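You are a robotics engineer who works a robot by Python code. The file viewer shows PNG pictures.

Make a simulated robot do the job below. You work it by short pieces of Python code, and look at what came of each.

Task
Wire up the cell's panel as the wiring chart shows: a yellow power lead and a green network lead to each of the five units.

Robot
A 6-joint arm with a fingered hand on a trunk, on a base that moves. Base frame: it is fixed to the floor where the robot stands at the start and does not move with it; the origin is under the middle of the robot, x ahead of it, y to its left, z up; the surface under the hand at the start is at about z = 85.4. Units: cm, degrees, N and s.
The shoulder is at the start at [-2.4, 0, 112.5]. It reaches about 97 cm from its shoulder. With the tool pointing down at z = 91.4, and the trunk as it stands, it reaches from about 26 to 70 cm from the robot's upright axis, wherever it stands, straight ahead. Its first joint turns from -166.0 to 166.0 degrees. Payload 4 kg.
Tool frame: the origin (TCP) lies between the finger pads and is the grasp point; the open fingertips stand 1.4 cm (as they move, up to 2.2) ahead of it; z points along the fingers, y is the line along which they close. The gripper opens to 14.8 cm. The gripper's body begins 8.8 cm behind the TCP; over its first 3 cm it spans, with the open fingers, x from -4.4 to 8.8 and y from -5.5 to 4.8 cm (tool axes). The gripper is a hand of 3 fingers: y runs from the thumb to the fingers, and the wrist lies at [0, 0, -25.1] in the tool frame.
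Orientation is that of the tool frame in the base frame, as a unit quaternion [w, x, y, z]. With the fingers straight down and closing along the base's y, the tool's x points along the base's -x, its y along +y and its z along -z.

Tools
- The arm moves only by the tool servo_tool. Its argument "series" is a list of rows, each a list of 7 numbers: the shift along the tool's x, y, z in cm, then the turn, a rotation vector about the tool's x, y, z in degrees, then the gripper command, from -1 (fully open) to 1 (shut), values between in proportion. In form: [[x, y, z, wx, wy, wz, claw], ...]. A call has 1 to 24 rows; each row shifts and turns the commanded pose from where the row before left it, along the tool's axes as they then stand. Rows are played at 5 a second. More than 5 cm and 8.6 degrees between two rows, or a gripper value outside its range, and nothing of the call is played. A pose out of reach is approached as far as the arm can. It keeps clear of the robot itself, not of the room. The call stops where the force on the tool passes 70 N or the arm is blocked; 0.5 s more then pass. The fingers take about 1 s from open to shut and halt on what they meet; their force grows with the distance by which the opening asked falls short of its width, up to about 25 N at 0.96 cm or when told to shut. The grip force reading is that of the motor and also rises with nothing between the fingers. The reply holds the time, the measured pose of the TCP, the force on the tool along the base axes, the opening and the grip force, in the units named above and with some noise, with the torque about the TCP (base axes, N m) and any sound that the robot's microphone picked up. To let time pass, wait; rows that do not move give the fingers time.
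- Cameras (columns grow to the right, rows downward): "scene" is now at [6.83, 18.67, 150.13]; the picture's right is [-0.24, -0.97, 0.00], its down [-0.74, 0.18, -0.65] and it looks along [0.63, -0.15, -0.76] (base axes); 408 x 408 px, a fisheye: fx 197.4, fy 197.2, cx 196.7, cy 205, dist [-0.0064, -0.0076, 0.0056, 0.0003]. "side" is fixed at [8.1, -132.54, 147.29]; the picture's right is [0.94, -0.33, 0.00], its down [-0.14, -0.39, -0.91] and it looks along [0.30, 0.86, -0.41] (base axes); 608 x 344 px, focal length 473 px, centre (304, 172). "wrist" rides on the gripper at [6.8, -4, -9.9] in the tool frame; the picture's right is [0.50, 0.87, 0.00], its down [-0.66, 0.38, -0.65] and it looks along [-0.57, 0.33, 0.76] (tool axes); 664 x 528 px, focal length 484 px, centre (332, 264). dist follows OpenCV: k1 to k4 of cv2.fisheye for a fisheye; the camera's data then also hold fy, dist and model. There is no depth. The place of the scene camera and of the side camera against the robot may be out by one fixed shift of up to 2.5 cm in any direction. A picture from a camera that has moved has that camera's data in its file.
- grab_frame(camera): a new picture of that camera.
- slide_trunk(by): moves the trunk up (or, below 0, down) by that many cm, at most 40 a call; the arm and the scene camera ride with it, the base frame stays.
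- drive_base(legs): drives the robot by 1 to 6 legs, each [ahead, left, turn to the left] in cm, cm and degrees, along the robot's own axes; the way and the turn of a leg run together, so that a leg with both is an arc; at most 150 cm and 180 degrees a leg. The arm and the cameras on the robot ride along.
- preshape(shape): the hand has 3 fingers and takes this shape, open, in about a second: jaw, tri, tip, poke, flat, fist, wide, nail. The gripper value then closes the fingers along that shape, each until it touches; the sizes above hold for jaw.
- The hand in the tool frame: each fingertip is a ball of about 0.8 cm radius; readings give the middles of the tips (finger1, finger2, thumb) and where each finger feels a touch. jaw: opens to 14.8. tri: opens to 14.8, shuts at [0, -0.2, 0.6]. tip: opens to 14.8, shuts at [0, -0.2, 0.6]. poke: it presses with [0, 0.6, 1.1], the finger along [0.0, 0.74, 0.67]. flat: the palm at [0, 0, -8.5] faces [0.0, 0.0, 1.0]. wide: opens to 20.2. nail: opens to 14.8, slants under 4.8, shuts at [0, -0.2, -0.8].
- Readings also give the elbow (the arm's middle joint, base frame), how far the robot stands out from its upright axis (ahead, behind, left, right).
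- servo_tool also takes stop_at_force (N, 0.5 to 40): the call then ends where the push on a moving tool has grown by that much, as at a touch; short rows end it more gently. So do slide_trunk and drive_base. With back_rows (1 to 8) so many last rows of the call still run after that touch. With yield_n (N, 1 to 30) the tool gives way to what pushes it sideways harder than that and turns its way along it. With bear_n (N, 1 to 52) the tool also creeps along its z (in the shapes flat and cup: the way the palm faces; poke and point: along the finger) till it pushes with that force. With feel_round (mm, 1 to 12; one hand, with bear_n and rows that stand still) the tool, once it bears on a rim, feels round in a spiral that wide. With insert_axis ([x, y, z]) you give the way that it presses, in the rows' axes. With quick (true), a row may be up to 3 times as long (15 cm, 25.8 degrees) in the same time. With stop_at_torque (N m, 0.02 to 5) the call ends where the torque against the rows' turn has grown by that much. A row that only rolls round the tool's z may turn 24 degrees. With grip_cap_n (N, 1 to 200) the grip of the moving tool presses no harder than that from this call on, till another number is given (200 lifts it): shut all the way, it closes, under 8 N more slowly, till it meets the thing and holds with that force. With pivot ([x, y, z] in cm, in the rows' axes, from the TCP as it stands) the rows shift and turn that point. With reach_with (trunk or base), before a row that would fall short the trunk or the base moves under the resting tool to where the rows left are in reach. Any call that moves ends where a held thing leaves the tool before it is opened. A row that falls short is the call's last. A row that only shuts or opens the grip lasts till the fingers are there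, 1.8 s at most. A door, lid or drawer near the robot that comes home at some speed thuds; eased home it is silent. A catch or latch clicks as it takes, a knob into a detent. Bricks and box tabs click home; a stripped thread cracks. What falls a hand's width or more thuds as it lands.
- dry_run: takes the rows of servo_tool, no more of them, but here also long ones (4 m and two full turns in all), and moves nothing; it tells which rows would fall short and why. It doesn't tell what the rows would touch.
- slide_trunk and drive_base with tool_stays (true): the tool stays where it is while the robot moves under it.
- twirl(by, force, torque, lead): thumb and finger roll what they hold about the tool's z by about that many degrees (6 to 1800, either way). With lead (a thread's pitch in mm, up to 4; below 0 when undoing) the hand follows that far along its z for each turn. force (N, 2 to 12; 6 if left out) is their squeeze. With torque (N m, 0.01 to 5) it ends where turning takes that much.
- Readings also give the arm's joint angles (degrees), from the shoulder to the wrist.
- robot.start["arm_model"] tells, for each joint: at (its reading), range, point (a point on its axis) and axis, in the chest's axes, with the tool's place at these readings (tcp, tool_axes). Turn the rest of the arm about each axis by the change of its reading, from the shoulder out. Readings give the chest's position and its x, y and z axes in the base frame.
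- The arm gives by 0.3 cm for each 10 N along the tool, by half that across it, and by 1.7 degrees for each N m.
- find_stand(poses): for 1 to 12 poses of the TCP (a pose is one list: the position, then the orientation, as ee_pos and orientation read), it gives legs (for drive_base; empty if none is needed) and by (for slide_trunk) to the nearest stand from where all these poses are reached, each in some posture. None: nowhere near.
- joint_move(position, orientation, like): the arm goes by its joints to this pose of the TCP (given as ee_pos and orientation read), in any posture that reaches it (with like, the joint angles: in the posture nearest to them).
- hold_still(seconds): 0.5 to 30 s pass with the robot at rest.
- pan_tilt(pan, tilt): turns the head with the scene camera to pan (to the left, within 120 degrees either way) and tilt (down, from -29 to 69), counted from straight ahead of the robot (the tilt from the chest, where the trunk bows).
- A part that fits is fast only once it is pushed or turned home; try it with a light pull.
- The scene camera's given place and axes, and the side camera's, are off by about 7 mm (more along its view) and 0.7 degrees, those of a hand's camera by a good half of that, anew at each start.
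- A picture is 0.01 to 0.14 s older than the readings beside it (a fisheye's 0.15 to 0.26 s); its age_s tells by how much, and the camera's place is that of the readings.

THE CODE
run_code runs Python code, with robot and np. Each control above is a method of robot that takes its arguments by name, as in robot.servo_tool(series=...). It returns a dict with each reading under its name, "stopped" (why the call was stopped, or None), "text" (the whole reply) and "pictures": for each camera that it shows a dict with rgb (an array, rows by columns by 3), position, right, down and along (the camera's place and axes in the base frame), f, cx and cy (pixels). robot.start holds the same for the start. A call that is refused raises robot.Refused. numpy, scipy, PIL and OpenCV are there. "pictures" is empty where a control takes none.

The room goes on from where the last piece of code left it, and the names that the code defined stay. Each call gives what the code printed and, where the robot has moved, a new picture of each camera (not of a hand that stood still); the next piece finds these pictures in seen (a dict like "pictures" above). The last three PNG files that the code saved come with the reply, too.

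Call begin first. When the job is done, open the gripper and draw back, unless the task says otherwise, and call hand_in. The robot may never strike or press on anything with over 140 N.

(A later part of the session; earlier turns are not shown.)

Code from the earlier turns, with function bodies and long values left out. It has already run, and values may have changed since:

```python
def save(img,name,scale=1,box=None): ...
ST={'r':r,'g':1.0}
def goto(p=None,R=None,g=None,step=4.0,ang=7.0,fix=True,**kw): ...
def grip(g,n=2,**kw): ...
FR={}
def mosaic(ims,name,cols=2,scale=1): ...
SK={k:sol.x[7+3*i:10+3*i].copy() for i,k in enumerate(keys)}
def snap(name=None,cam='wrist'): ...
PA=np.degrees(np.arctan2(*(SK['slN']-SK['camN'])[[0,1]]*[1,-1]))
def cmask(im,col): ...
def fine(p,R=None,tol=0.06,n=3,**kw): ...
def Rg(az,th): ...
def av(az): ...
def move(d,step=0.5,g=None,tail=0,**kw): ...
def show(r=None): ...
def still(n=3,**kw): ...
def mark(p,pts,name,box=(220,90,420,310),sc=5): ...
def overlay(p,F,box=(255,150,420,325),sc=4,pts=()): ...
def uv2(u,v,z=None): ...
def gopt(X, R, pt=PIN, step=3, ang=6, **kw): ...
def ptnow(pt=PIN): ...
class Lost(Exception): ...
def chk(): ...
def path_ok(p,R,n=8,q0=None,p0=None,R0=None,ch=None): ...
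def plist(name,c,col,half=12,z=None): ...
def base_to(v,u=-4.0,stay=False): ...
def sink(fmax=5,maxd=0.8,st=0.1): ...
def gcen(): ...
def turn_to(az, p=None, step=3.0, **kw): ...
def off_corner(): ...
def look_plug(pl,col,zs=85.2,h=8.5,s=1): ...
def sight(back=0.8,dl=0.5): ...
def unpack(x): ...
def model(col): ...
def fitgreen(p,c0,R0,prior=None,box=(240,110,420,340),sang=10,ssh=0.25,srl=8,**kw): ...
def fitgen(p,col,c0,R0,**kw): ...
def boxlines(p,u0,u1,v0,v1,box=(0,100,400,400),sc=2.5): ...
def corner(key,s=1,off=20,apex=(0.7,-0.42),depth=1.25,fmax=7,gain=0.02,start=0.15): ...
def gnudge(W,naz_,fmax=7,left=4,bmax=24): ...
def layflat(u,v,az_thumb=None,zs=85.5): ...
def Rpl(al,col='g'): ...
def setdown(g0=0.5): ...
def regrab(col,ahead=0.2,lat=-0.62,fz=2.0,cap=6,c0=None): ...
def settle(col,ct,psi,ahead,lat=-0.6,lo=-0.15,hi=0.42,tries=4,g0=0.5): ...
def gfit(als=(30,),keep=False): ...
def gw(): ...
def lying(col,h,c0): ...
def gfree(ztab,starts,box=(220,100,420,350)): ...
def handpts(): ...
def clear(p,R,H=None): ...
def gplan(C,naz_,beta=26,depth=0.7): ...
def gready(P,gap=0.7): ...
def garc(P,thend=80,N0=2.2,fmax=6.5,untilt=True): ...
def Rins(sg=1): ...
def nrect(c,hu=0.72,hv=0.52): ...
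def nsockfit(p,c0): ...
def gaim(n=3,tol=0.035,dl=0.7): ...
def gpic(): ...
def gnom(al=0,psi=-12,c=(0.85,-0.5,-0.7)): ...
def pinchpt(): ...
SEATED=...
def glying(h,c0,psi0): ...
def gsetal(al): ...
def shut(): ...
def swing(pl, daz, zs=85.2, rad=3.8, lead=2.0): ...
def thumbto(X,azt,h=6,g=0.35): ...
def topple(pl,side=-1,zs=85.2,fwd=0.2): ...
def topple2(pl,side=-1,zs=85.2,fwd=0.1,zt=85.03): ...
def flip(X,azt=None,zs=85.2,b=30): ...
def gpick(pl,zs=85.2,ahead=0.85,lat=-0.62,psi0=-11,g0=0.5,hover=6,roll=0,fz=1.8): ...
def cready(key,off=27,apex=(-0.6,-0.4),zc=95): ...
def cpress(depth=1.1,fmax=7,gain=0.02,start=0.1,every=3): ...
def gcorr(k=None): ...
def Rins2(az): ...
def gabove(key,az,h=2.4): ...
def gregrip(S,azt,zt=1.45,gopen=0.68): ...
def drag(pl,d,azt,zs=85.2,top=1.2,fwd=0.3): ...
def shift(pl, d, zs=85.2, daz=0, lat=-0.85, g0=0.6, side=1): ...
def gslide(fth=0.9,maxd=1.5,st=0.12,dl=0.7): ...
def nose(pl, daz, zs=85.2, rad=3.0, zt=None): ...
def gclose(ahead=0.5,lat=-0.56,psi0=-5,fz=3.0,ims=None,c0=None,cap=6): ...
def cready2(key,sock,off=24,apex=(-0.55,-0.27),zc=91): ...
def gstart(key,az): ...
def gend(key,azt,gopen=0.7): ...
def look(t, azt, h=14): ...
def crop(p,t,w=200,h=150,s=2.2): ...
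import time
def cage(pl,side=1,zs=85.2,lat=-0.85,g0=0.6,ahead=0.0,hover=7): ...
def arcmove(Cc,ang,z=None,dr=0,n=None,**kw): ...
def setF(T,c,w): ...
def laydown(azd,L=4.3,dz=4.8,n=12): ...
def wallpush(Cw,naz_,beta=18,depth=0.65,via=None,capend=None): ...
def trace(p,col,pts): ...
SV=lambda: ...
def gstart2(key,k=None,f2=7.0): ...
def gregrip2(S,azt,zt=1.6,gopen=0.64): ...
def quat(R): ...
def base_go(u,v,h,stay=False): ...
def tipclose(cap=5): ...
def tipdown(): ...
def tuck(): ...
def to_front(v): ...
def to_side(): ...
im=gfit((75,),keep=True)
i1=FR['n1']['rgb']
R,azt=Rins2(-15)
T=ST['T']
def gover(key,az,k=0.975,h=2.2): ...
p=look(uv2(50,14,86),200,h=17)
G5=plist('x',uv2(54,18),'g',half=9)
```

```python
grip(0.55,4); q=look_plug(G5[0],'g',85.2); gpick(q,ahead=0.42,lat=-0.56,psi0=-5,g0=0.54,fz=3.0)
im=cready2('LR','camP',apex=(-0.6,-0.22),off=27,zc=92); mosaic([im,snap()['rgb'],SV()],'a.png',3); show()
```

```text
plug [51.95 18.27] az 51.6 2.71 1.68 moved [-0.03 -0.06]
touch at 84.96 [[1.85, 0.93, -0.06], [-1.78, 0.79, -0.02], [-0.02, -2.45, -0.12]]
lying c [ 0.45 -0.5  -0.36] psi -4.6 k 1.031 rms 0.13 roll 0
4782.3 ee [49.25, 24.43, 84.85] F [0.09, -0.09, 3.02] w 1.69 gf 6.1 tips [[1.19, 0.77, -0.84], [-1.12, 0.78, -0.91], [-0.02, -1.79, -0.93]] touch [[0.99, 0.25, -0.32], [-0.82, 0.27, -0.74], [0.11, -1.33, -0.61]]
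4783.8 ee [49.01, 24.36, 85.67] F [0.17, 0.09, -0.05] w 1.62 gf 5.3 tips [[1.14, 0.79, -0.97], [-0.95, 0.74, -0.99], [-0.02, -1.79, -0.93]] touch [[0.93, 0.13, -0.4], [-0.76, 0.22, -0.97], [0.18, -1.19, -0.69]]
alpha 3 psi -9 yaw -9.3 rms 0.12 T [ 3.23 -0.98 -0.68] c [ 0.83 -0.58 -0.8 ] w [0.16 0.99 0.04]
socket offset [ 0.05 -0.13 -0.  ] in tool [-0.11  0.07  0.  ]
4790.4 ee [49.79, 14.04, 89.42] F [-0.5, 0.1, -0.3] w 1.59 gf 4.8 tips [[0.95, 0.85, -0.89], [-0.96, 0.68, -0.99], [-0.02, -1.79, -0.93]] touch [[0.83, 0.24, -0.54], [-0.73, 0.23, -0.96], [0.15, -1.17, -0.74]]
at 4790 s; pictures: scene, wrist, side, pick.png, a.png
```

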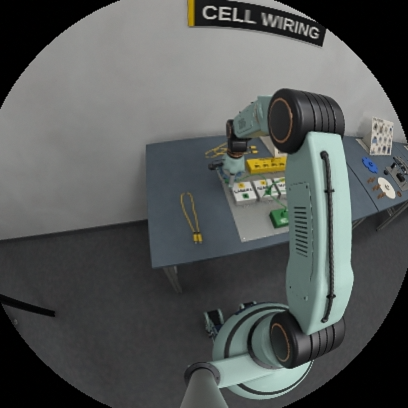

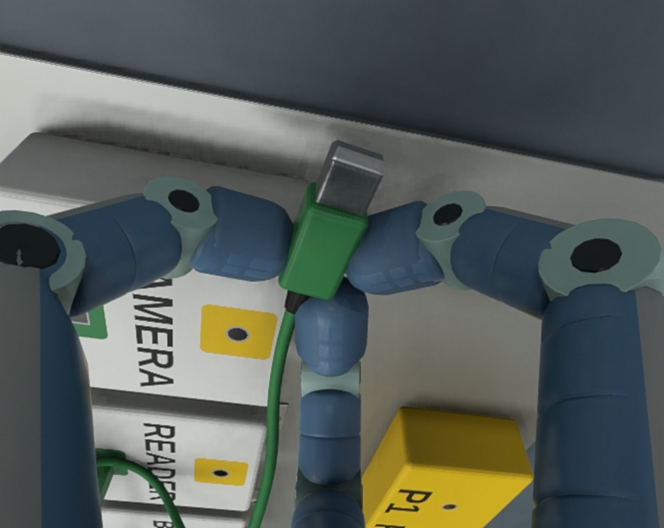

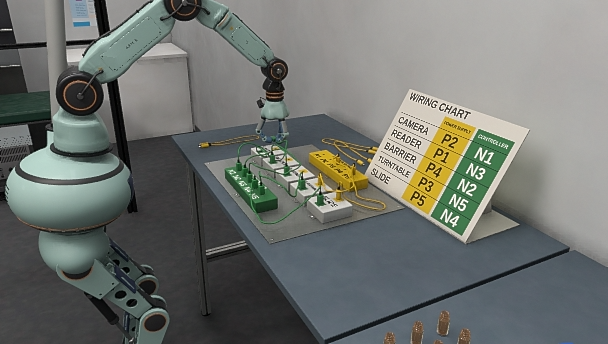

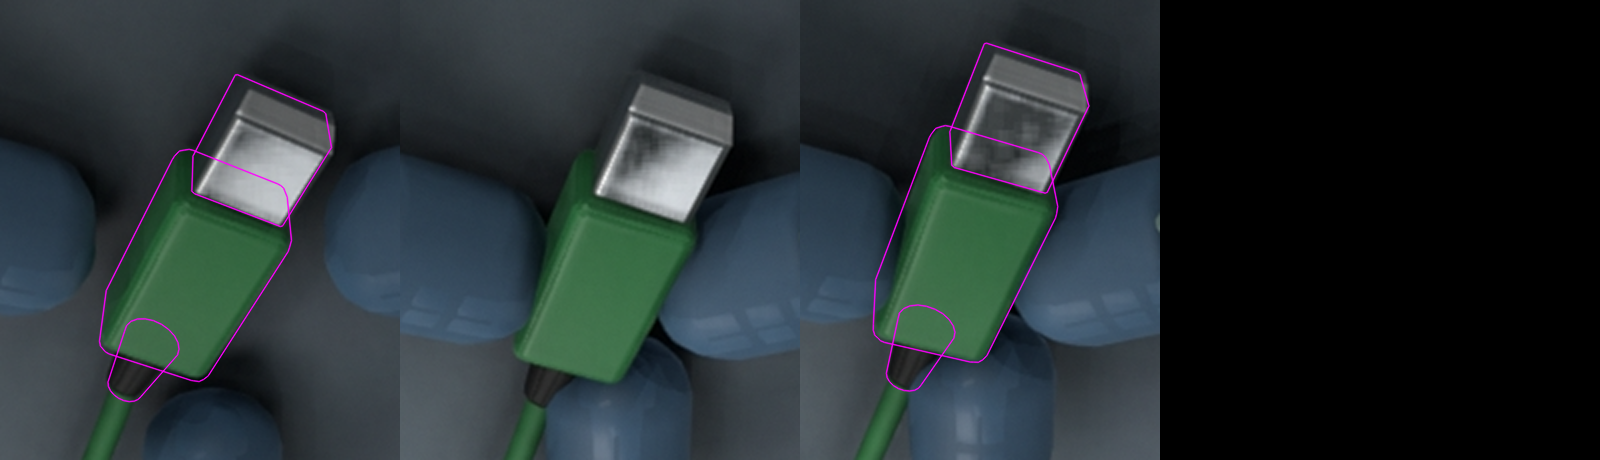

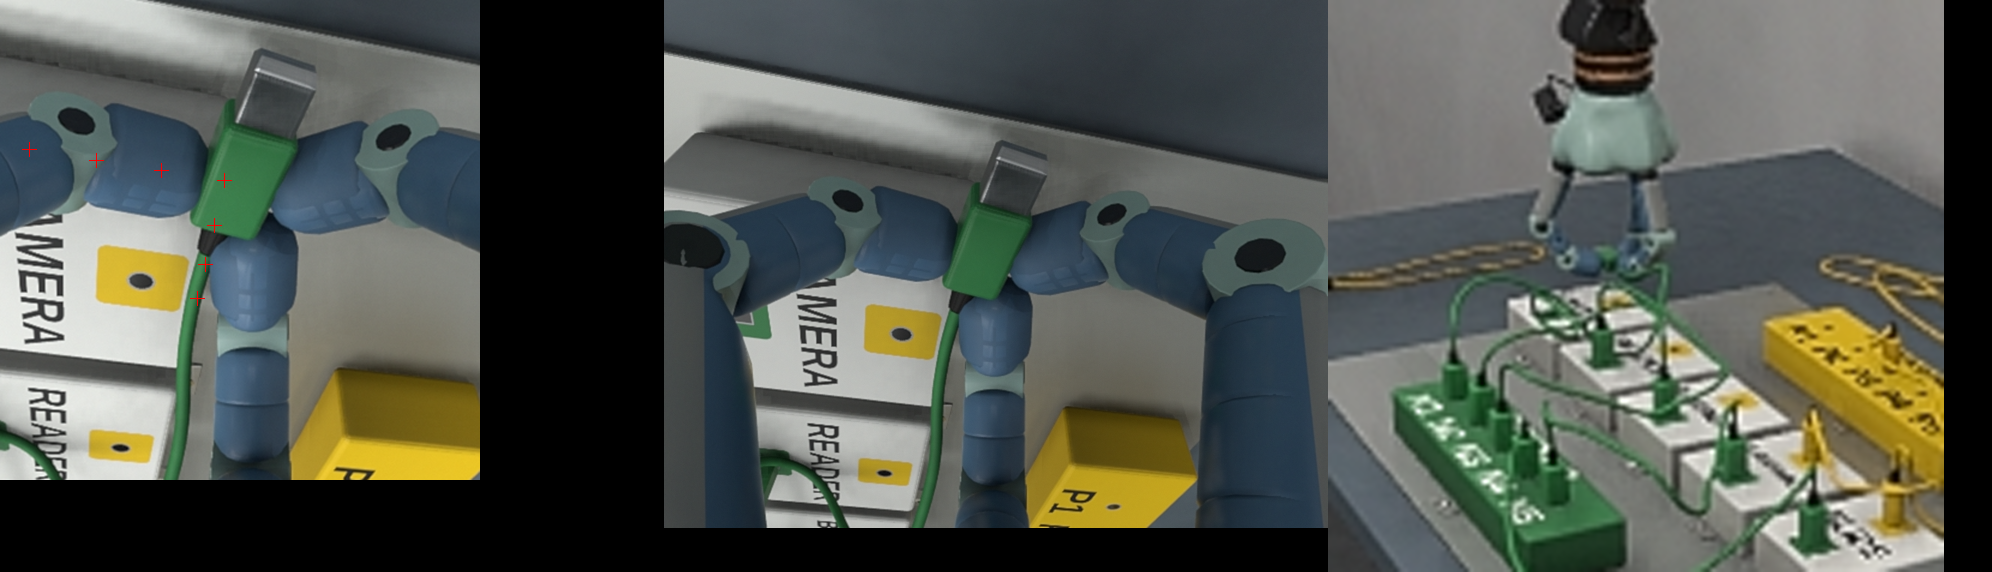

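```python
ims=cpress(0.98,gain=0.01,fmax=9); mosaic(ims,'a.png',5); off_corner(); goto(uv2(47,16,93.5),step=1,stop_at_force=2.5); ims.append(gfit((15,28))); mosaic(ims,'a.png',5); show(); save(SV(),'b.png')
for v in(5.8,4,2,-0.7):
    P=gplan(uv2(42.05,v,88.76),PA,beta=20,depth=0.65); R=P['RB'](20); print(v,P['cl'],round(P['th0']),round(P['azt']),path_ok(P['GP'](P['th0'])-R@P['G'],R,n=8)[0])
```

```text
0.08:[ 0.2 -0.   0.2] -0.05:[ 0.2  0.7 -0.5] -0.08:[ 0.5  0.2 -1.5] -0.22:[ 1.4 -0.2 -3.6] -0.35:[ 0.4 -0.3 -5.2] -0.31:[ 0.3 -0.5 -5.7] -0.39:[-0.  -0.3 -6.1] -0.73:[ 1.  -0.5 -3.8] -0.78:[ 0.5  0.2 -3.8] -1.10:[ 1.9  0.6 -0.8]
[-0.6  -0.29 -1.1 ]
4800.6 ee [49.88, 13.96, 87.66] F [0.88, 1.75, 0.76] w 1.49 gf 4.5 tips [[1.02, 0.73, -0.85], [-0.71, 0.6, -1.11], [0.04, -1.69, -0.89]] touch [[0.89, 0.14, -1.02], [-0.53, 0.09, -1.07], [-0.01, -1.2, -0.91]]
alpha 39 psi -19 yaw -21.3 rms 0.13 T [ 2.9  -1.27  0.77] c [ 1.11 -0.65 -0.75] w [ 0.36  0.93 -0.04]
4807.4 ee [44.53, 22.03, 93.33] F [-0.3, 0.3, 0.7] w 1.4 gf 5.4 tips [[1.02, 0.73, -0.85], [-0.69, 0.63, -1.09], [-0.02, -1.58, -0.84]] touch [[0.82, 0.15, -0.94], [-0.16, 0.37, -1.09], [0.18, -1.12, -0.87]]
5.8 (np.float64(0.7169847853351856), 'cam3') 51 76 42.89365962981814
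4 (np.float64(0.7169847853351872), 'cam3') 51 76 42.86255242875761
2 (np.float64(0.7169847853351856), 'cam3') 51 76 42.82921370507233
-0.7 (np.float64(0.7169847853351856), 'rd3') 51 76 42.78625119753116
at 4807 s; pictures: scene, wrist, side, a.png, b.png
```

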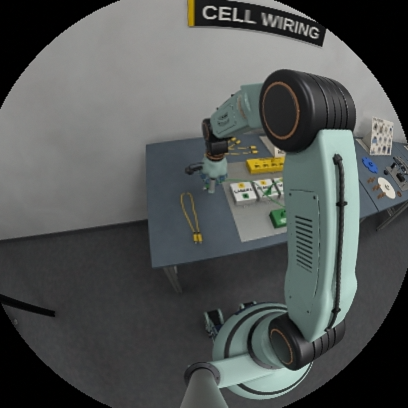

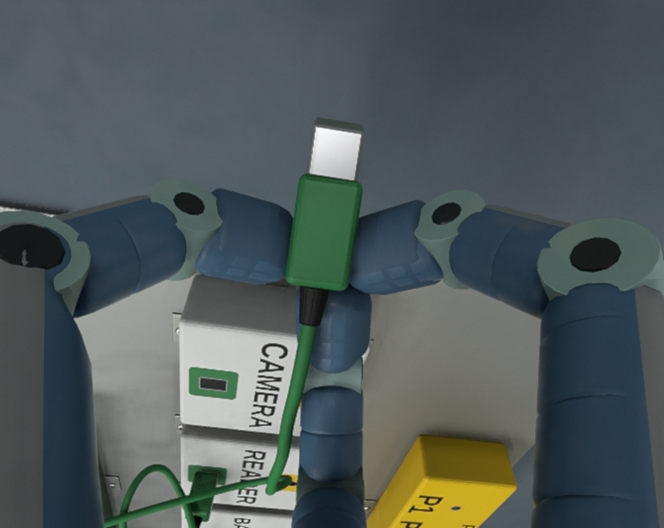

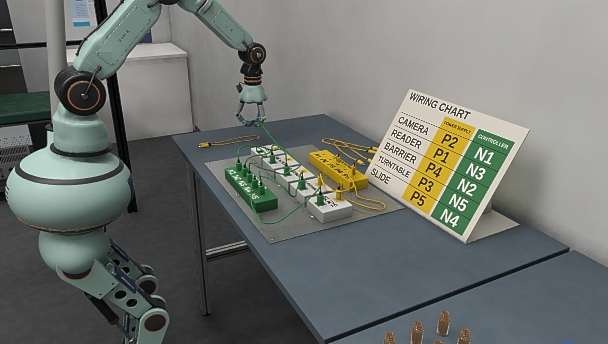

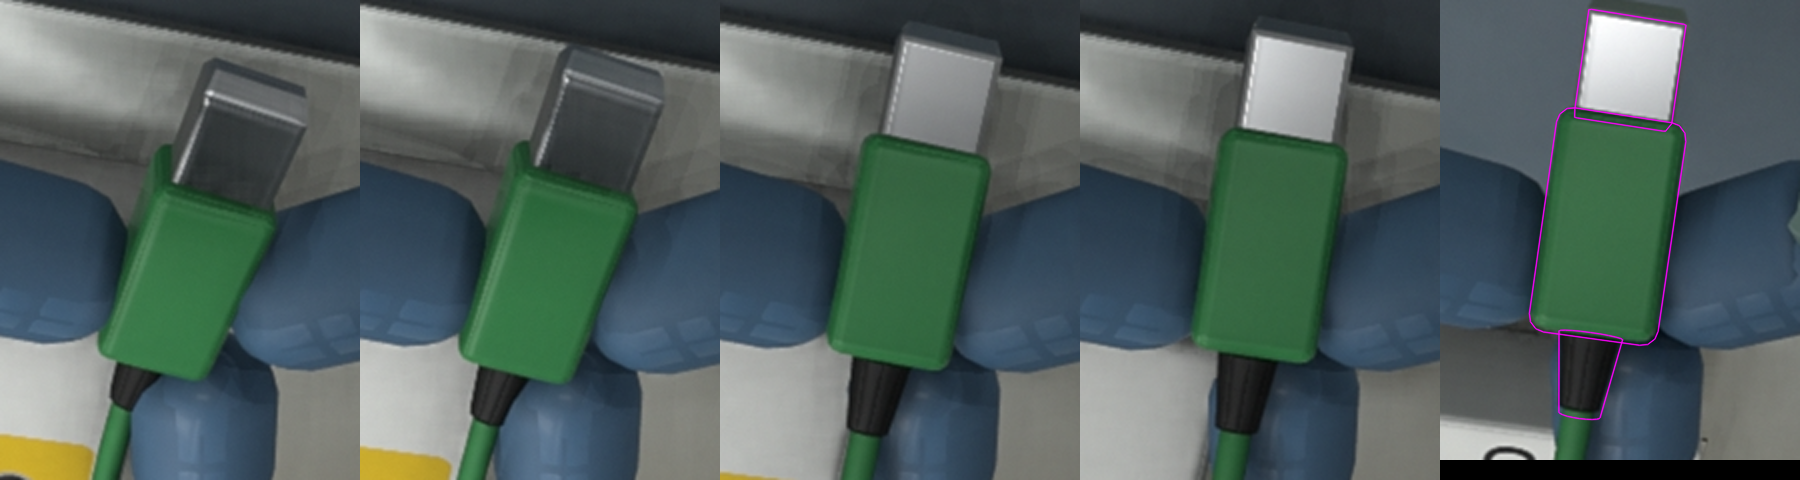

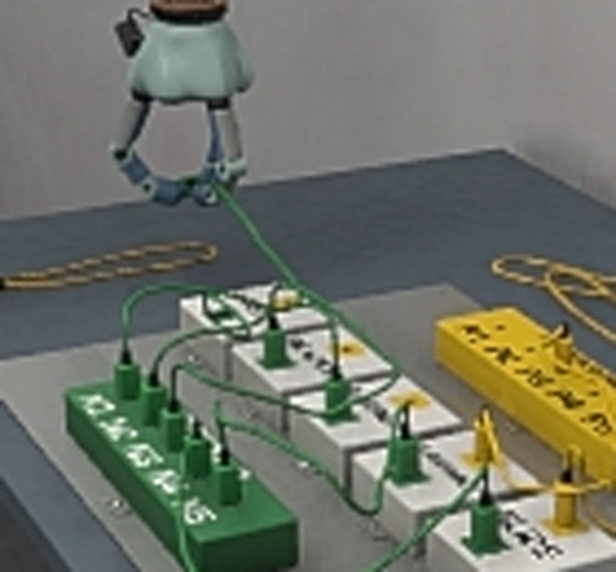

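```python
Cw=uv2(50.8,5.7,88.76); P=gplan(Cw,PA+180,beta=14,depth=0.65); R=P['RB'](14); ms=[path_ok(P['GP'](t)-R@P['G'],R,n=8) for t in (P['th0'],82)]; print(ms)
if min(m[0] for m in ms)>6:
    goto(uv2(54,9,94),Rg(215,0),step=1,stop_at_force=2.5); goto(uv2(55.5,6,93.5),Rg(256,0),step=1,stop_at_force=2.5); chk(); im=gfit((30,),keep=True); mosaic([im,FR['n1']['rgb']],'b.png',2); wallpush(Cw,PA+180,beta=14)
```

```text
[(np.float64(22.704734385103276), array([  4.44,  36.5 ,   0.  ,  94.43,   3.75,  27.7 , -76.67]), np.float64(16.334922965591282)), (np.float64(21.55964946599233), array([  4.61,  33.76,   0.  ,  98.32,   4.03,  26.56, -77.11]), np.float64(16.652934705885713))]
alpha 39 psi -18 yaw -18.7 rms 0.14 T [ 2.9  -1.16  0.89] c [ 1.1  -0.57 -0.64] w [ 0.32  0.95 -0.01]
clear (np.float64(1.249304383633562), 'cam2') th0 45 thumb 259
f0 [-0.31 -0.11 -0.12] None
outline change 0.013
contact after 0.48 [1.3 0.4 0. ]
47:1.4,-0.2,0.0(-0.04) 53:1.8,0.1,0.1(-0.21) 54:1.9,0.0,-0.4(-0.03) 56:1.4,-0.3,-0.1(0.10) 58:2.0,-0.3,0.0(0.17) 64:0.7,-0.3,0.3(0.14) 64:1.1,0.2,-0.1(0.24) 69:1.3,-0.3,0.2(0.02) 71:1.3,0.1,-0.1(-0.01) 76:1.3,-0.4,0.2(0.10) 79:1.2,0.3,0.0(-0.07) 79:1.3,-0.4,-0.1(0.21) 85:1.5,-0.2,0.1(0.06)
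4835.1 ee [51.0, 12.82, 90.4] F [1.1, 0.31, -0.01] w 1.19 gf 2.9 tips [[0.98, 0.97, -0.8], [-0.76, 0.49, -1.05], [-0.03, -1.58, -0.85]] touch [[0.7, 0.35, -0.64], None, [0.33, -1.13, -0.66]]
11:1.0,-0.2,0.0 8:0.4,-0.0,-0.2 6:0.8,-0.1,0.0 3:0.8,0.2,0.0 0:1.5,-0.1,1.8
4844.1 ee [51.81, 12.88, 92.64] F [0.21, 0.08, -0.14] w 0.89 gf 5.4 tips [[0.86, 0.95, -0.78], [-0.45, 0.27, -1.07], [-0.02, -1.5, -0.59]] touch [[0.71, 0.4, -0.63], None, [0.27, -1.01, -0.59]]
alpha 87 psi 131 yaw -19.8 rms 0.11 T [ 0.66 -0.25  2.47] c [ 0.75 -0.35  0.03] w [ 0.34  0.94 -0.03]
at 4844 s; pictures: scene, wrist, side, b.png, a.png
```

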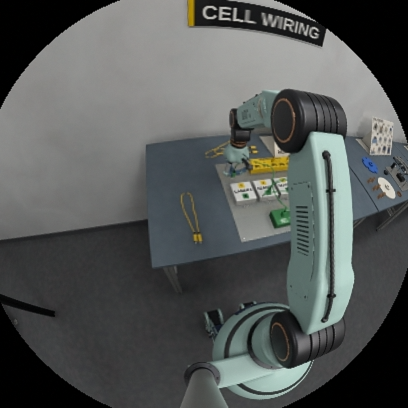

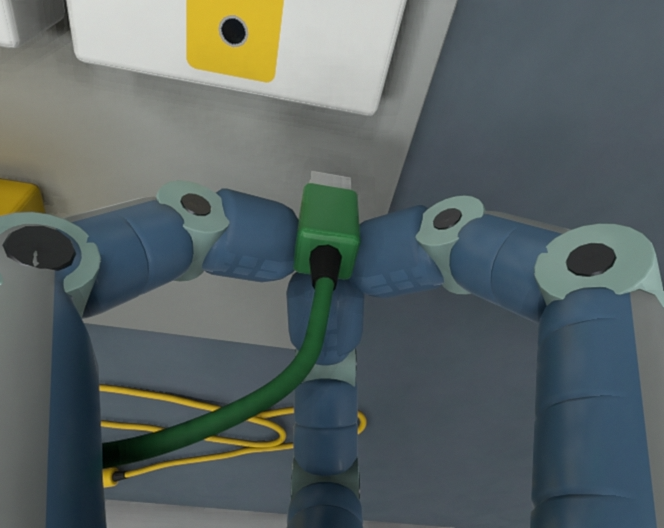

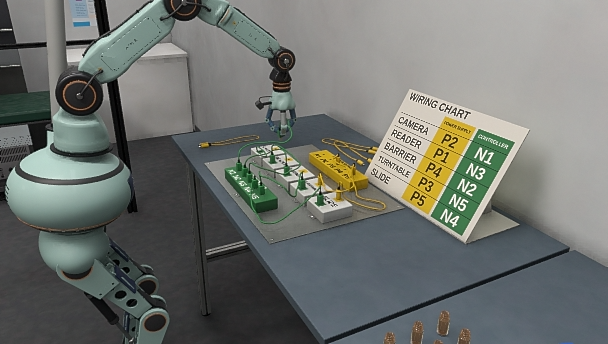

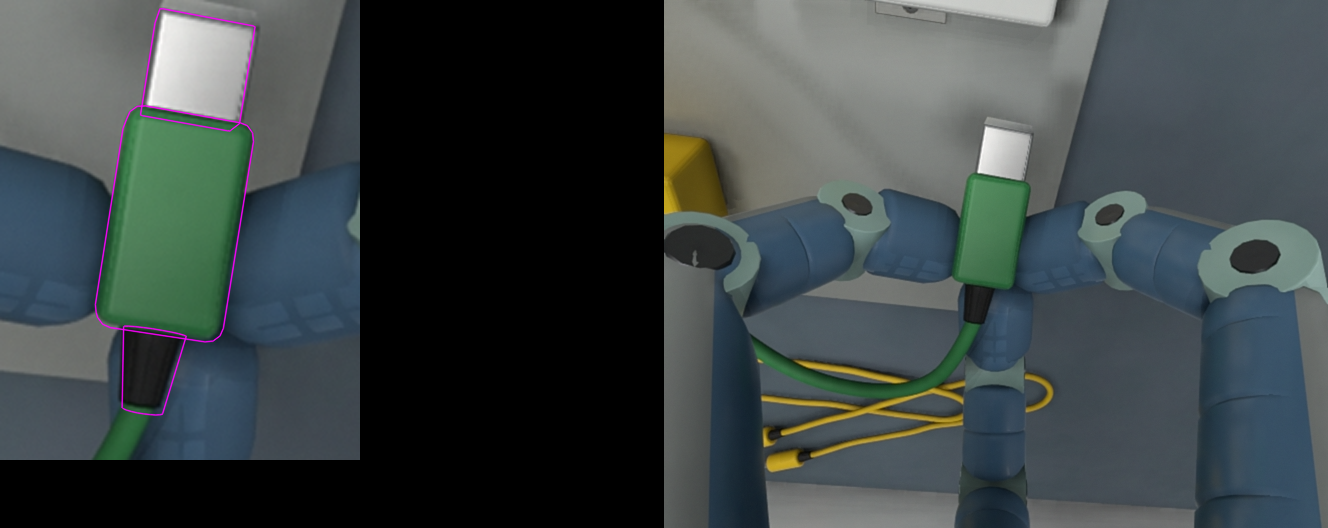

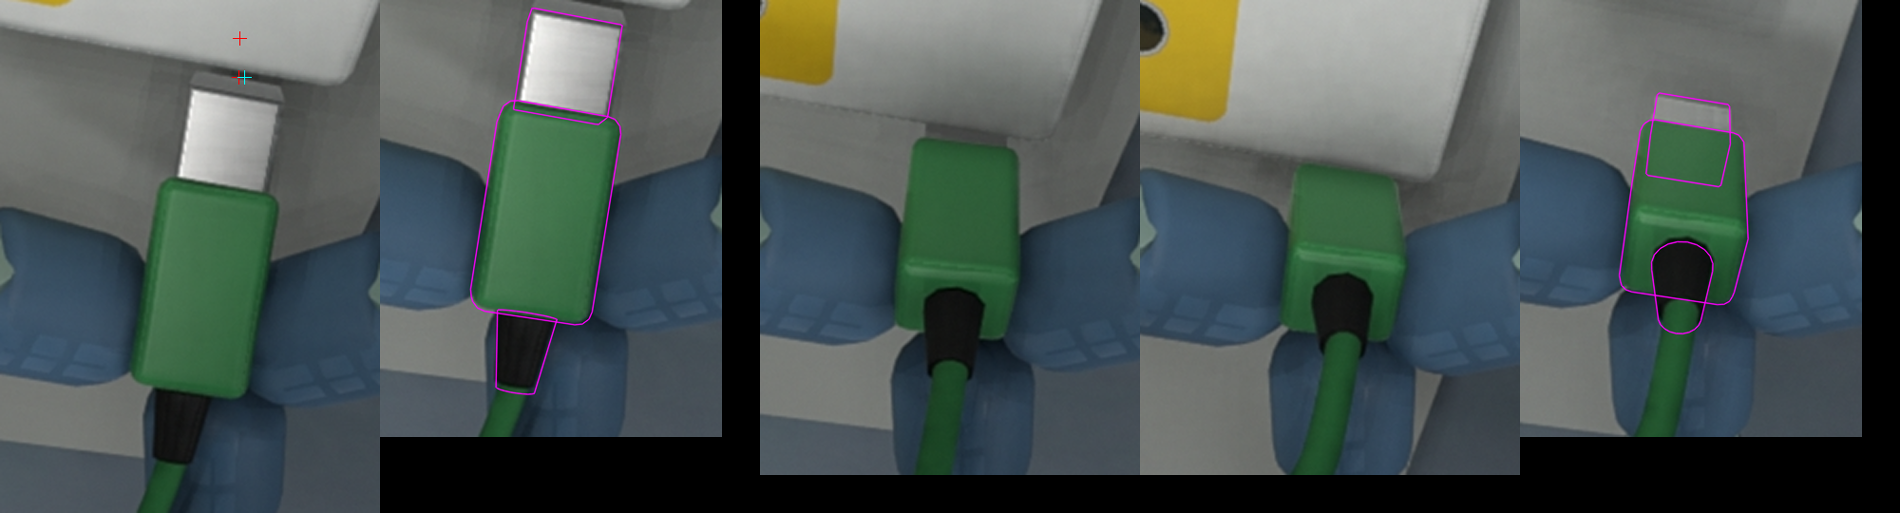

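```python
grip(1.0,1,grip_cap_n=4.5); goto(uv2(50,8,94.2),Rg(215,0),step=1.0); goto(uv2(45,7.5,94.2),Rg(170,0),step=1.0); chk(); still(2); im=gfit((80,),keep=True); mosaic([im,FR['n1']['rgb'],SV()],'a.png',3); show()
```

```text
alpha 88 psi 110 yaw -19.1 rms 0.13 T [ 0.54 -0.18  2.82] c [ 0.56 -0.24  0.38] w [ 0.33  0.94 -0.02]
4848.5 ee [43.45, 13.42, 94.05] F [-0.11, 0.07, -0.14] w 0.89 gf 3.9 tips [[0.86, 0.95, -0.78], [-0.45, 0.27, -1.07], [-0.02, -1.5, -0.59]] touch [[0.7, 0.43, -0.55], None, [0.32, -1.03, -0.48]]
at 4849 s; pictures: scene, wrist, side, a.png
```

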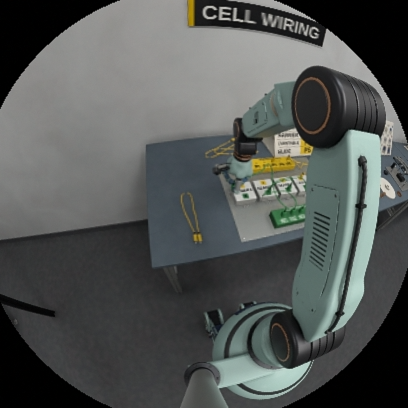

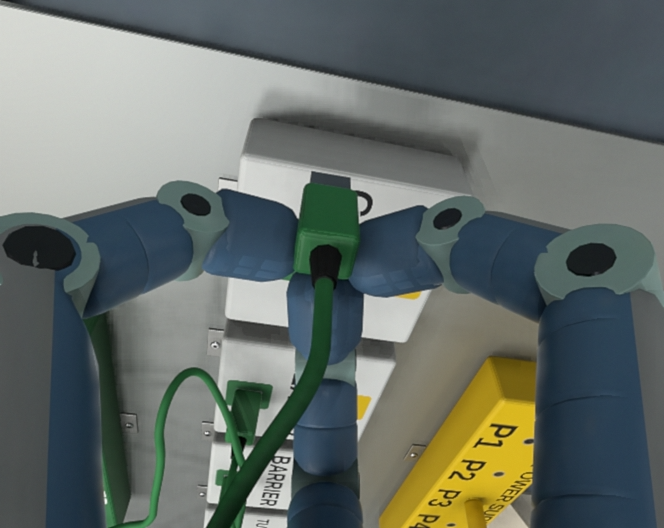

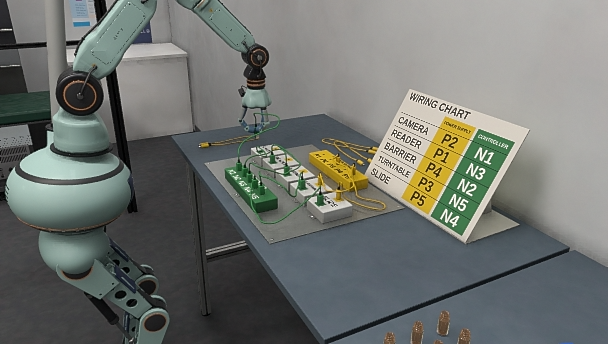

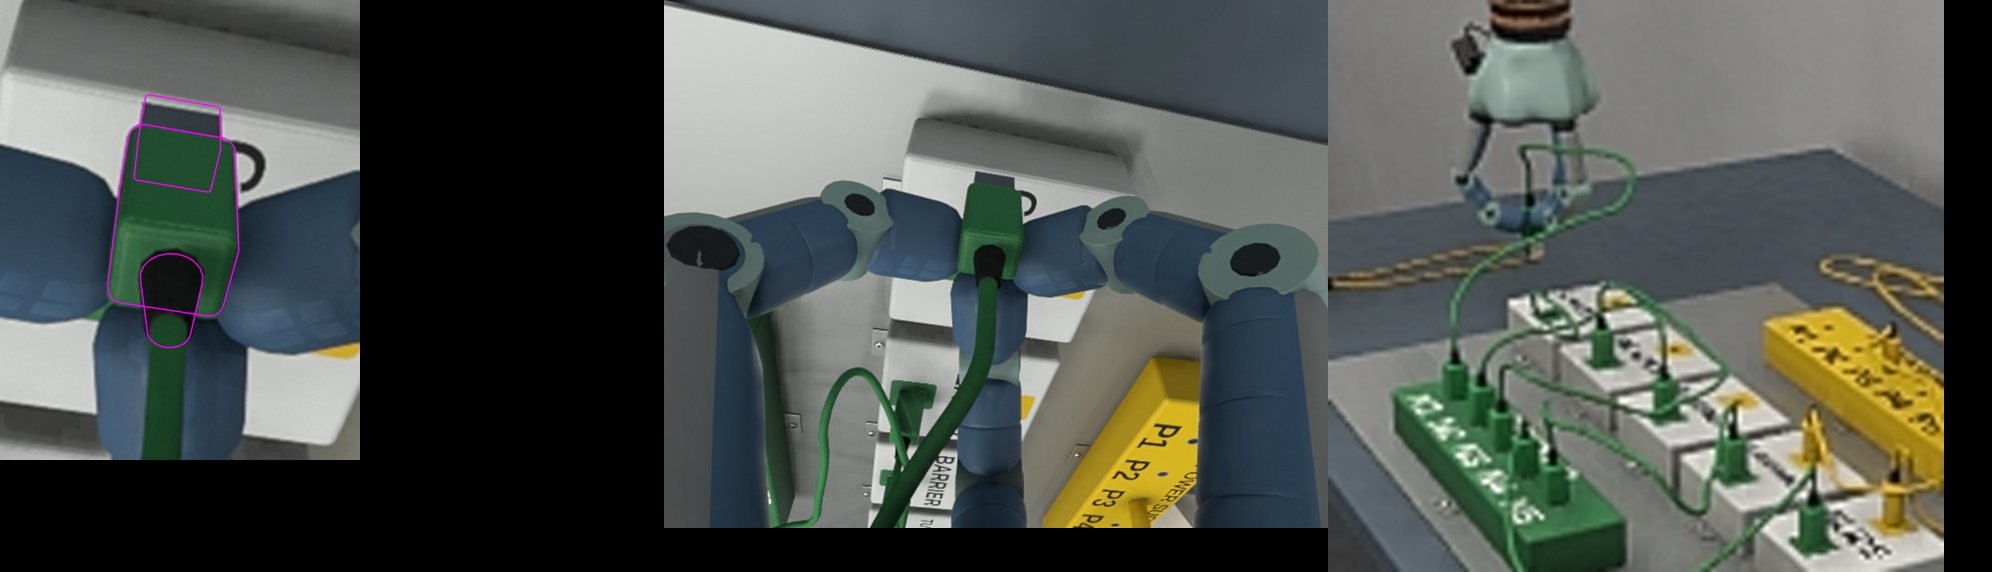

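```python
def gstart2(key,k=None,f2=7.0,cap=10):
    ims=[]
    try:
        gcorr(k); c,e,V=nsockfit(snap(),SK[key]); print('socket off',c-SK[key],e)
        if e>0.3 or np.linalg.norm(c-SK[key])>0.5: raise Lost('socket')
        ST['c']=c; sight(back=0.65,dl=0.7); ims.append(gaim()); ims+=gslide()[1:]; sink(3.5,0.6); ims.append(gpic())
        chk(); grip(1.0,3,grip_cap_n=cap); sink(f2,0.6); ims.append(gpic())
    finally: mosaic(ims or [snap()['rgb']],'a.png',4)
gover('camN',170,k=0.972); gstart2('camN',0.972,f2=6.0,cap=7)
```

```text
k 0.972 [ 0.73 -0.29  2.46]
outline change 0.022
k 0.972 [ 0.73 -0.29  2.46]
socket off [ 0.12 -0.03  0.  ] 0.1254503364271271
aim err [-0.08  0.14] fit 0.10
aim err [0.01 0.04] fit 0.09
aim err [ 0.01 -0.07] fit 0.09
aim err [0.01 0.03] fit 0.08
0.39 [-0.  -0.1 -0.2]; 0.27 [-0.1 -0.3 -0.1]; 0.17 [ 0.1 -0.3 -0.2]; -0.03 [ 0.  -0.2 -0.1]; -0.07 [-0.2 -0.2  0.4]; -0.12 [0.1 0.2 1. ]
-0.19 [0.1 0.2 2.1]; -0.24 [-0.1 -0.2  2.4]; -0.24 [0.1 0.1 2.8]; -0.46 [-0.5 -0.2  3.9]
4869.3 ee [43.14, 7.35, 90.74] F [-0.38, -0.03, 3.74] w 0.96 gf 4.2 tips [[0.97, 0.97, -0.79], [-0.45, 0.27, -1.07], [-0.02, -1.5, -0.59]] touch [[0.68, 0.36, -0.48], None, [0.23, -1.08, -0.22]]
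-0.56 [-0.2 -0.2  3.4]; -0.61 [-0.3  0.4  3.8]; -0.63 [ 0.  -0.4  6. ]; -0.67 [-0.1 -0.6  7. ]
4873.6 ee [43.12, 7.48, 90.53] F [-0.02, -0.38, 6.82] w 0.83 gf 6.7 tips [[0.78, 1.03, -0.89], [-0.33, 0.23, -1.12], [-0.02, -1.55, -0.86]] touch [[0.64, 0.45, -0.36], [0.32, 0.14, -0.92], [0.4, -0.99, -0.36]]
at 4874 s; pictures: scene, wrist, side, b.png, a.png
```

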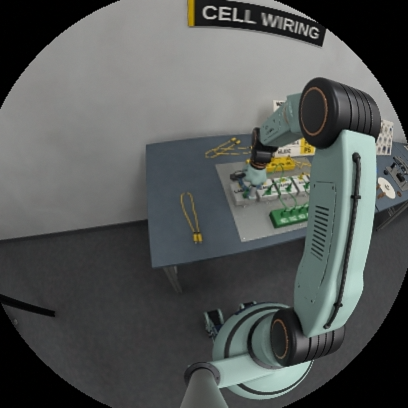

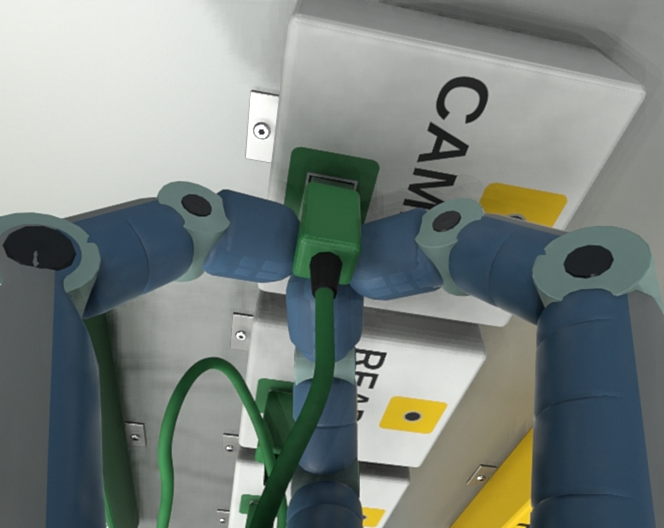

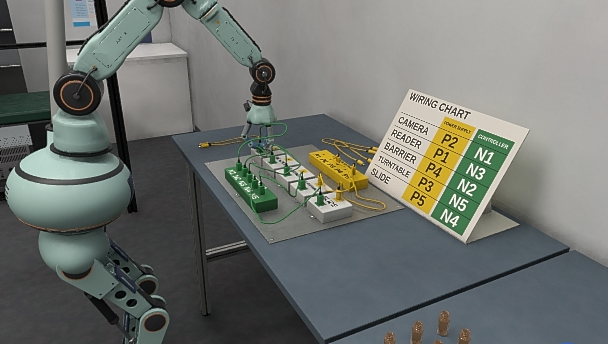

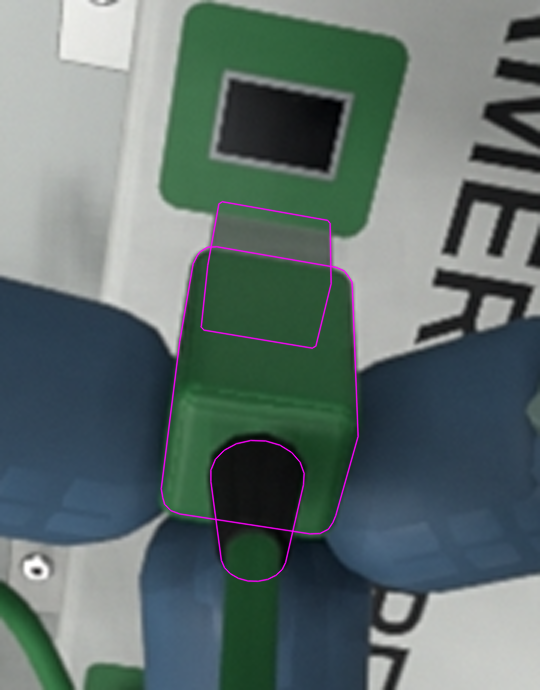

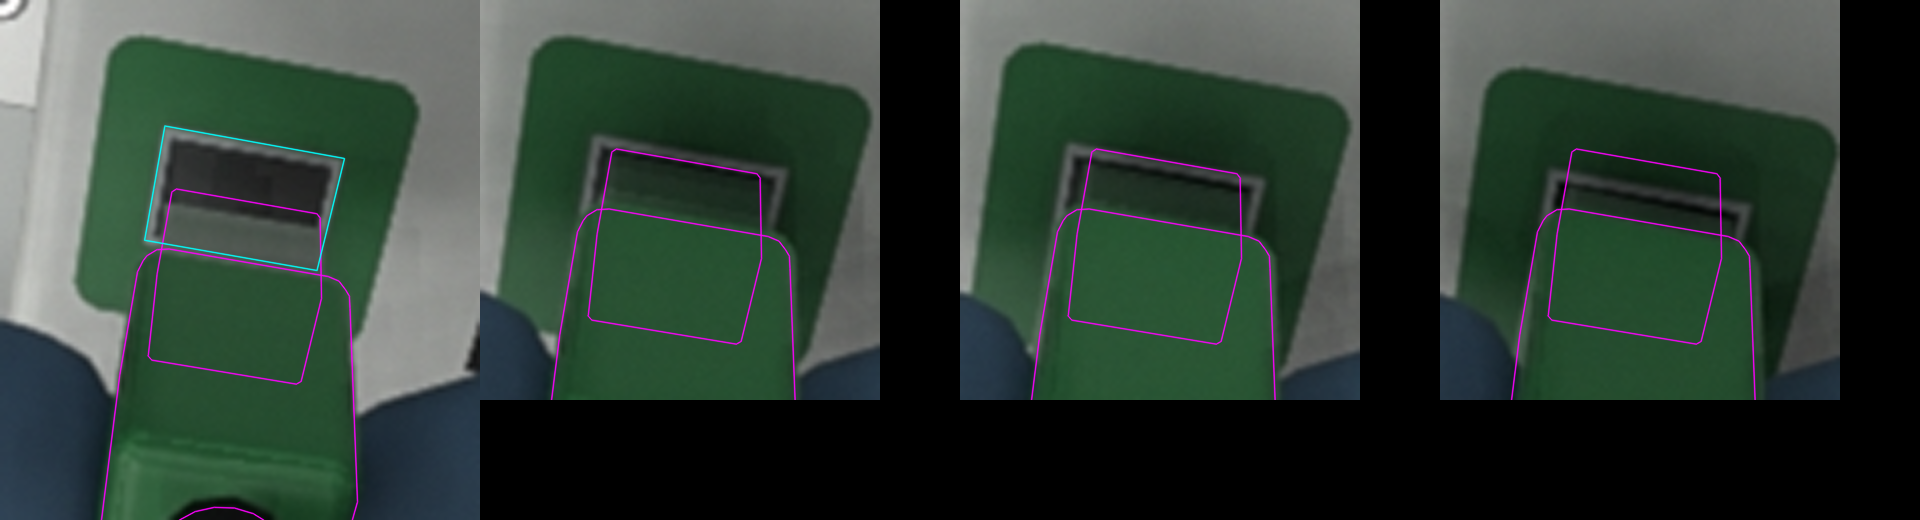

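```python
gend('camN',PA+180,gopen=0.67); print(SEATED); grip(0.3,3); move([0,0,6],1.0,stop_at_force=2); grip(0.0,3); p=look(uv2(48,-8,90),160,h=18); FR['v1']=p; p2=look(uv2(52,-14,90),240,h=17); FR['v2']=p2; mosaic([p['rgb'],p2['rgb']],'a.png',2,1.45); print(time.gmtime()[3:5])
```

```text
4881.6 ee [42.92, 8.25, 90.11] F [0.09, -0.04, 0.11] w 1.42 gf 5.1 tips [[1.32, 0.67, -0.92], [-1.3, 0.7, -0.94], [0.03, -1.34, -0.89]] touch [[0.72, 0.72, -0.54], [-0.6, 0.7, -0.58], [-0.05, -0.77, -0.89]]
centre (array([0. , 0.1]), np.float64(1.4363675656908206))
1.24 [2.5 0.1 3.2] d0.0; 1.22 [0.6 0.3 5.1] d0.0; 1.09 [1.  0.2 6.1] d0.1; 1.17 [0.5 0.6 8.6] d0.1; 1.00 [-0.1  0.3 10.6] d0.1; 0.97 [-0.4  0.4 11.2] d0.1; 0.97 [-0.6  0.  13.2] d0.1; 0.95 [-1.1  0.2 13.7] d0.1; 0.86 [ 0.9  1.4 14.7] d0.1; 0.91 [-0.3  0.3 17.2] d0.1; 0.61 [ 1.   0.2 16.7] d0.1; 0.59 [ 0.2 -0.  17. ] d0.1; 0.43 [-0.5  0.3 18.6] d0.1
4895.2 ee [43.06, 8.38, 89.19] F [-0.51, 0.28, 18.61] w 1.71 gf 17.2 tips [[1.35, 0.78, -1.03], [-1.18, 0.78, -0.96], [0.01, -1.33, -1.13]] touch [[0.71, 0.71, -0.36], [-0.57, 0.69, -0.44], [0.04, -0.82, -0.52]]
snap False
['slP', 'P5', 'ttP', 'P3', 'ttN', 'N5', 'slN', 'N4', 'rdN', 'baN', 'N3', 'N2', 'N1']
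(6, 0)
at 4907 s; pictures: scene, wrist, side, b.png, a.png
```

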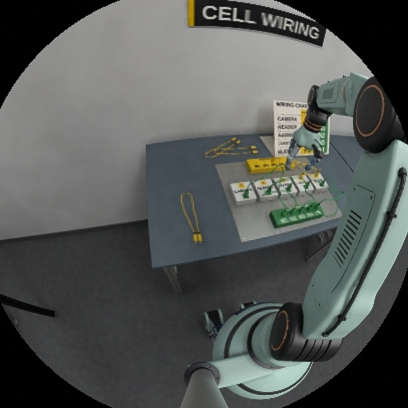

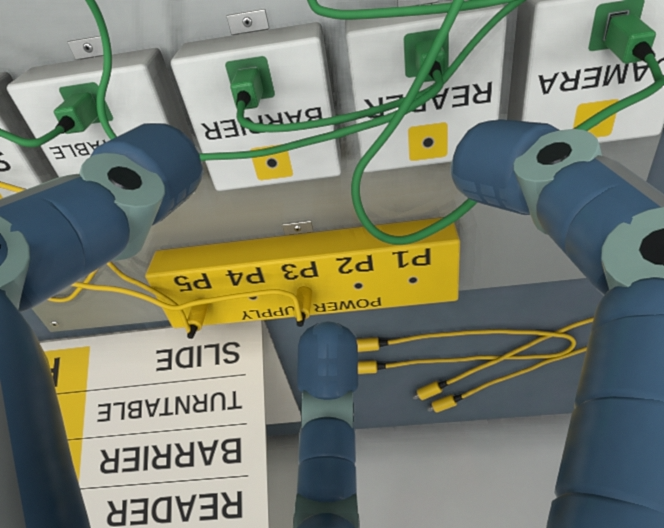

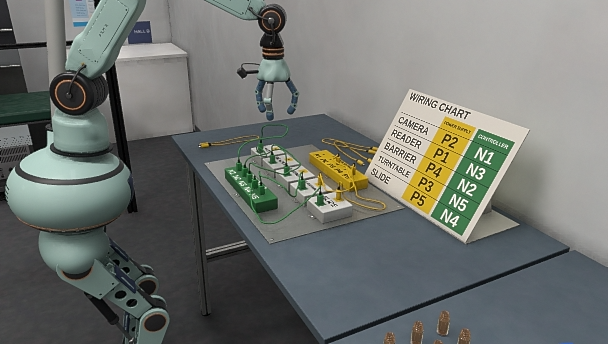

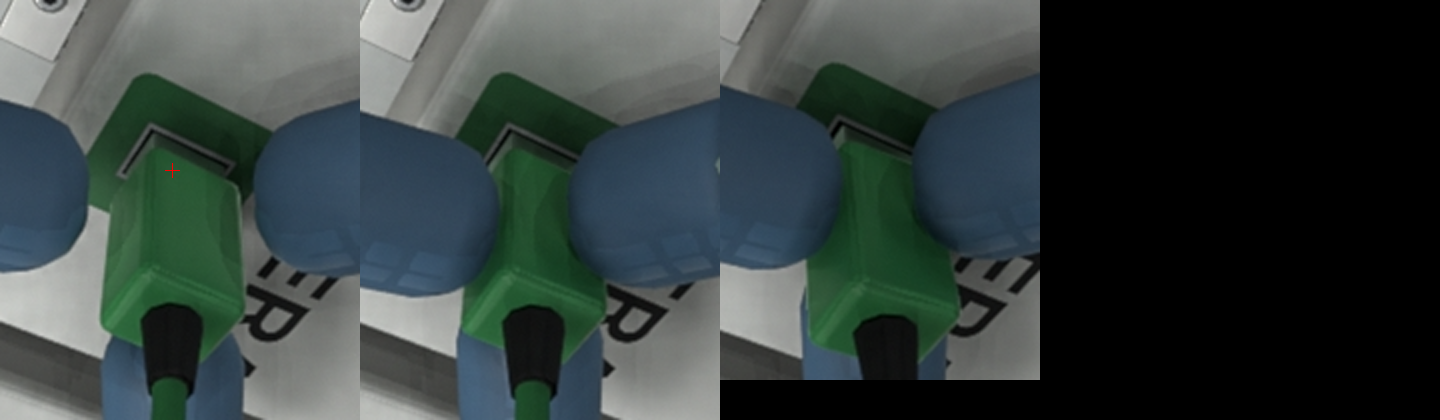

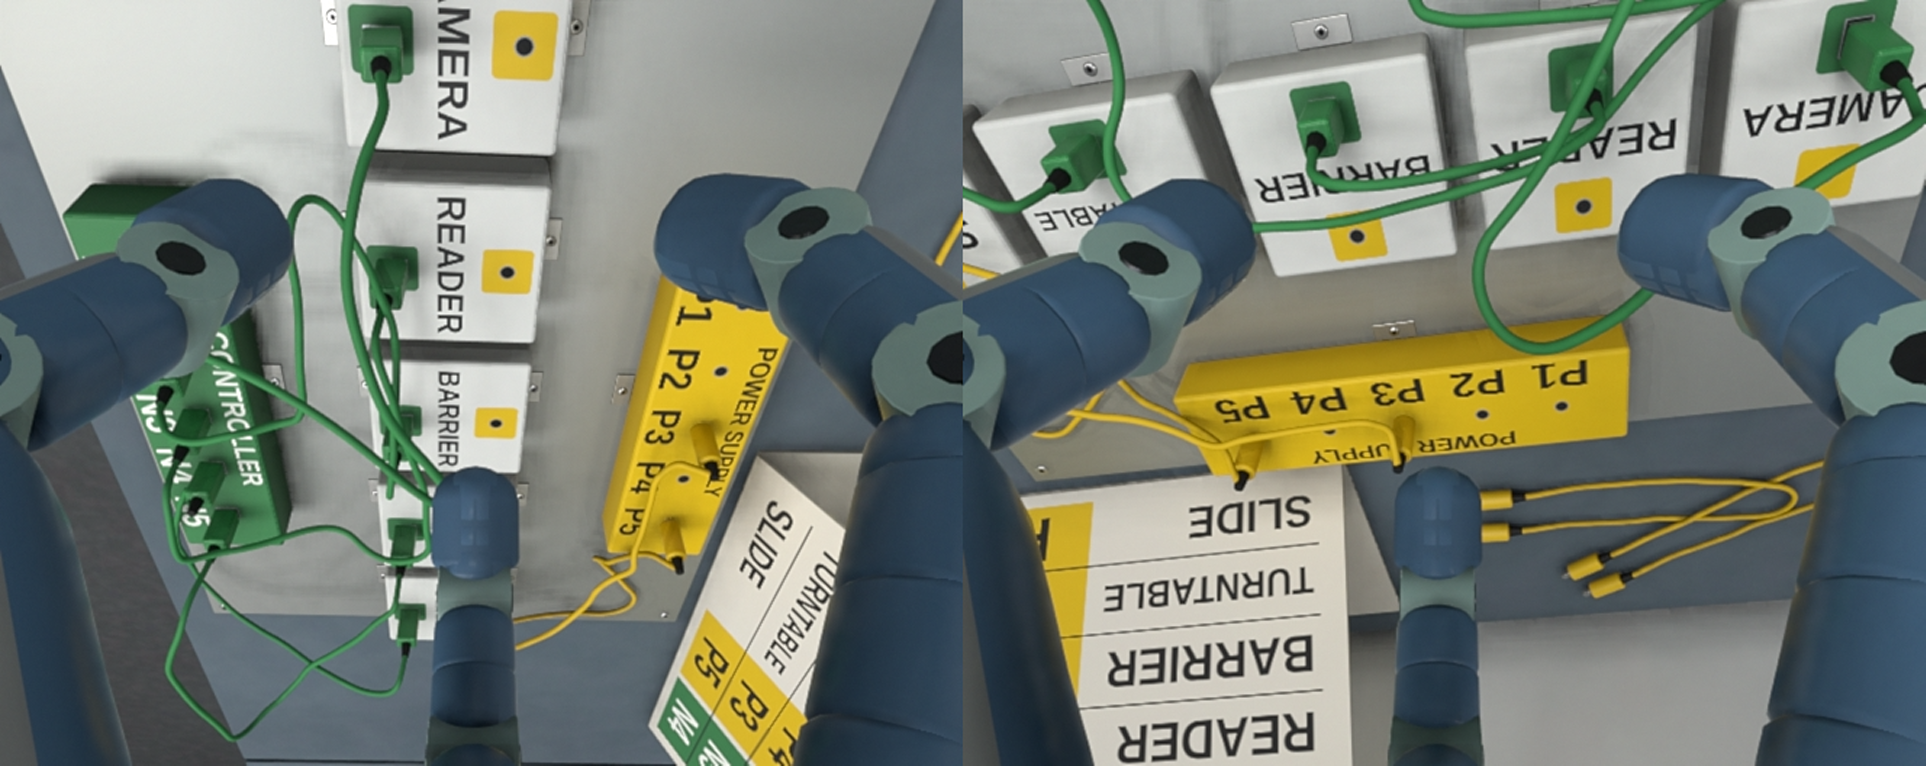

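```python
S=ST['c'].copy(); R=Rg(PA+180,0); grip(0.5,4); turn_to(PA+180,S+[0,4,15]); goto(S+av(PA+90)*2.0+[0,0,9],R,step=1); fine(S+[0,0,5.0],R,step=0.7,stop_at_force=3); still(2); ims=[mark(snap(),[(S,(255,0,0)),(S+[0,0,3.1],(0,255,255))],None,(220,60,440,350),2)]
fine(S+[0,0,1.6]-R@[0,-0.05,0],R,step=0.4,stop_at_force=3); grip(0.68,3); ims.append(mark(snap(),[(S,(255,0,0))],None,(240,140,420,350),2)); grip(0.95,4,grip_cap_n=6); show(); print(gcen()); ims.append(mark(snap(),[],None,(240,140,420,350),2)); mosaic(ims,'a.png',3)
```

```text
4924.0 ee [42.99, 8.29, 90.38] F [0.46, 0.25, 0.26] w 1.19 gf 4.5 tips [[1.28, 0.7, -0.83], [-1.29, 0.7, -0.78], [0.01, -1.36, -0.93]] touch [[0.65, 0.78, -0.4], [-0.58, 0.86, -0.45], [-0.04, -0.65, -0.85]]
(array([-0.01,  0.07]), np.float64(1.4308067844688337))
at 4924 s; pictures: scene, wrist, side, a.png
```

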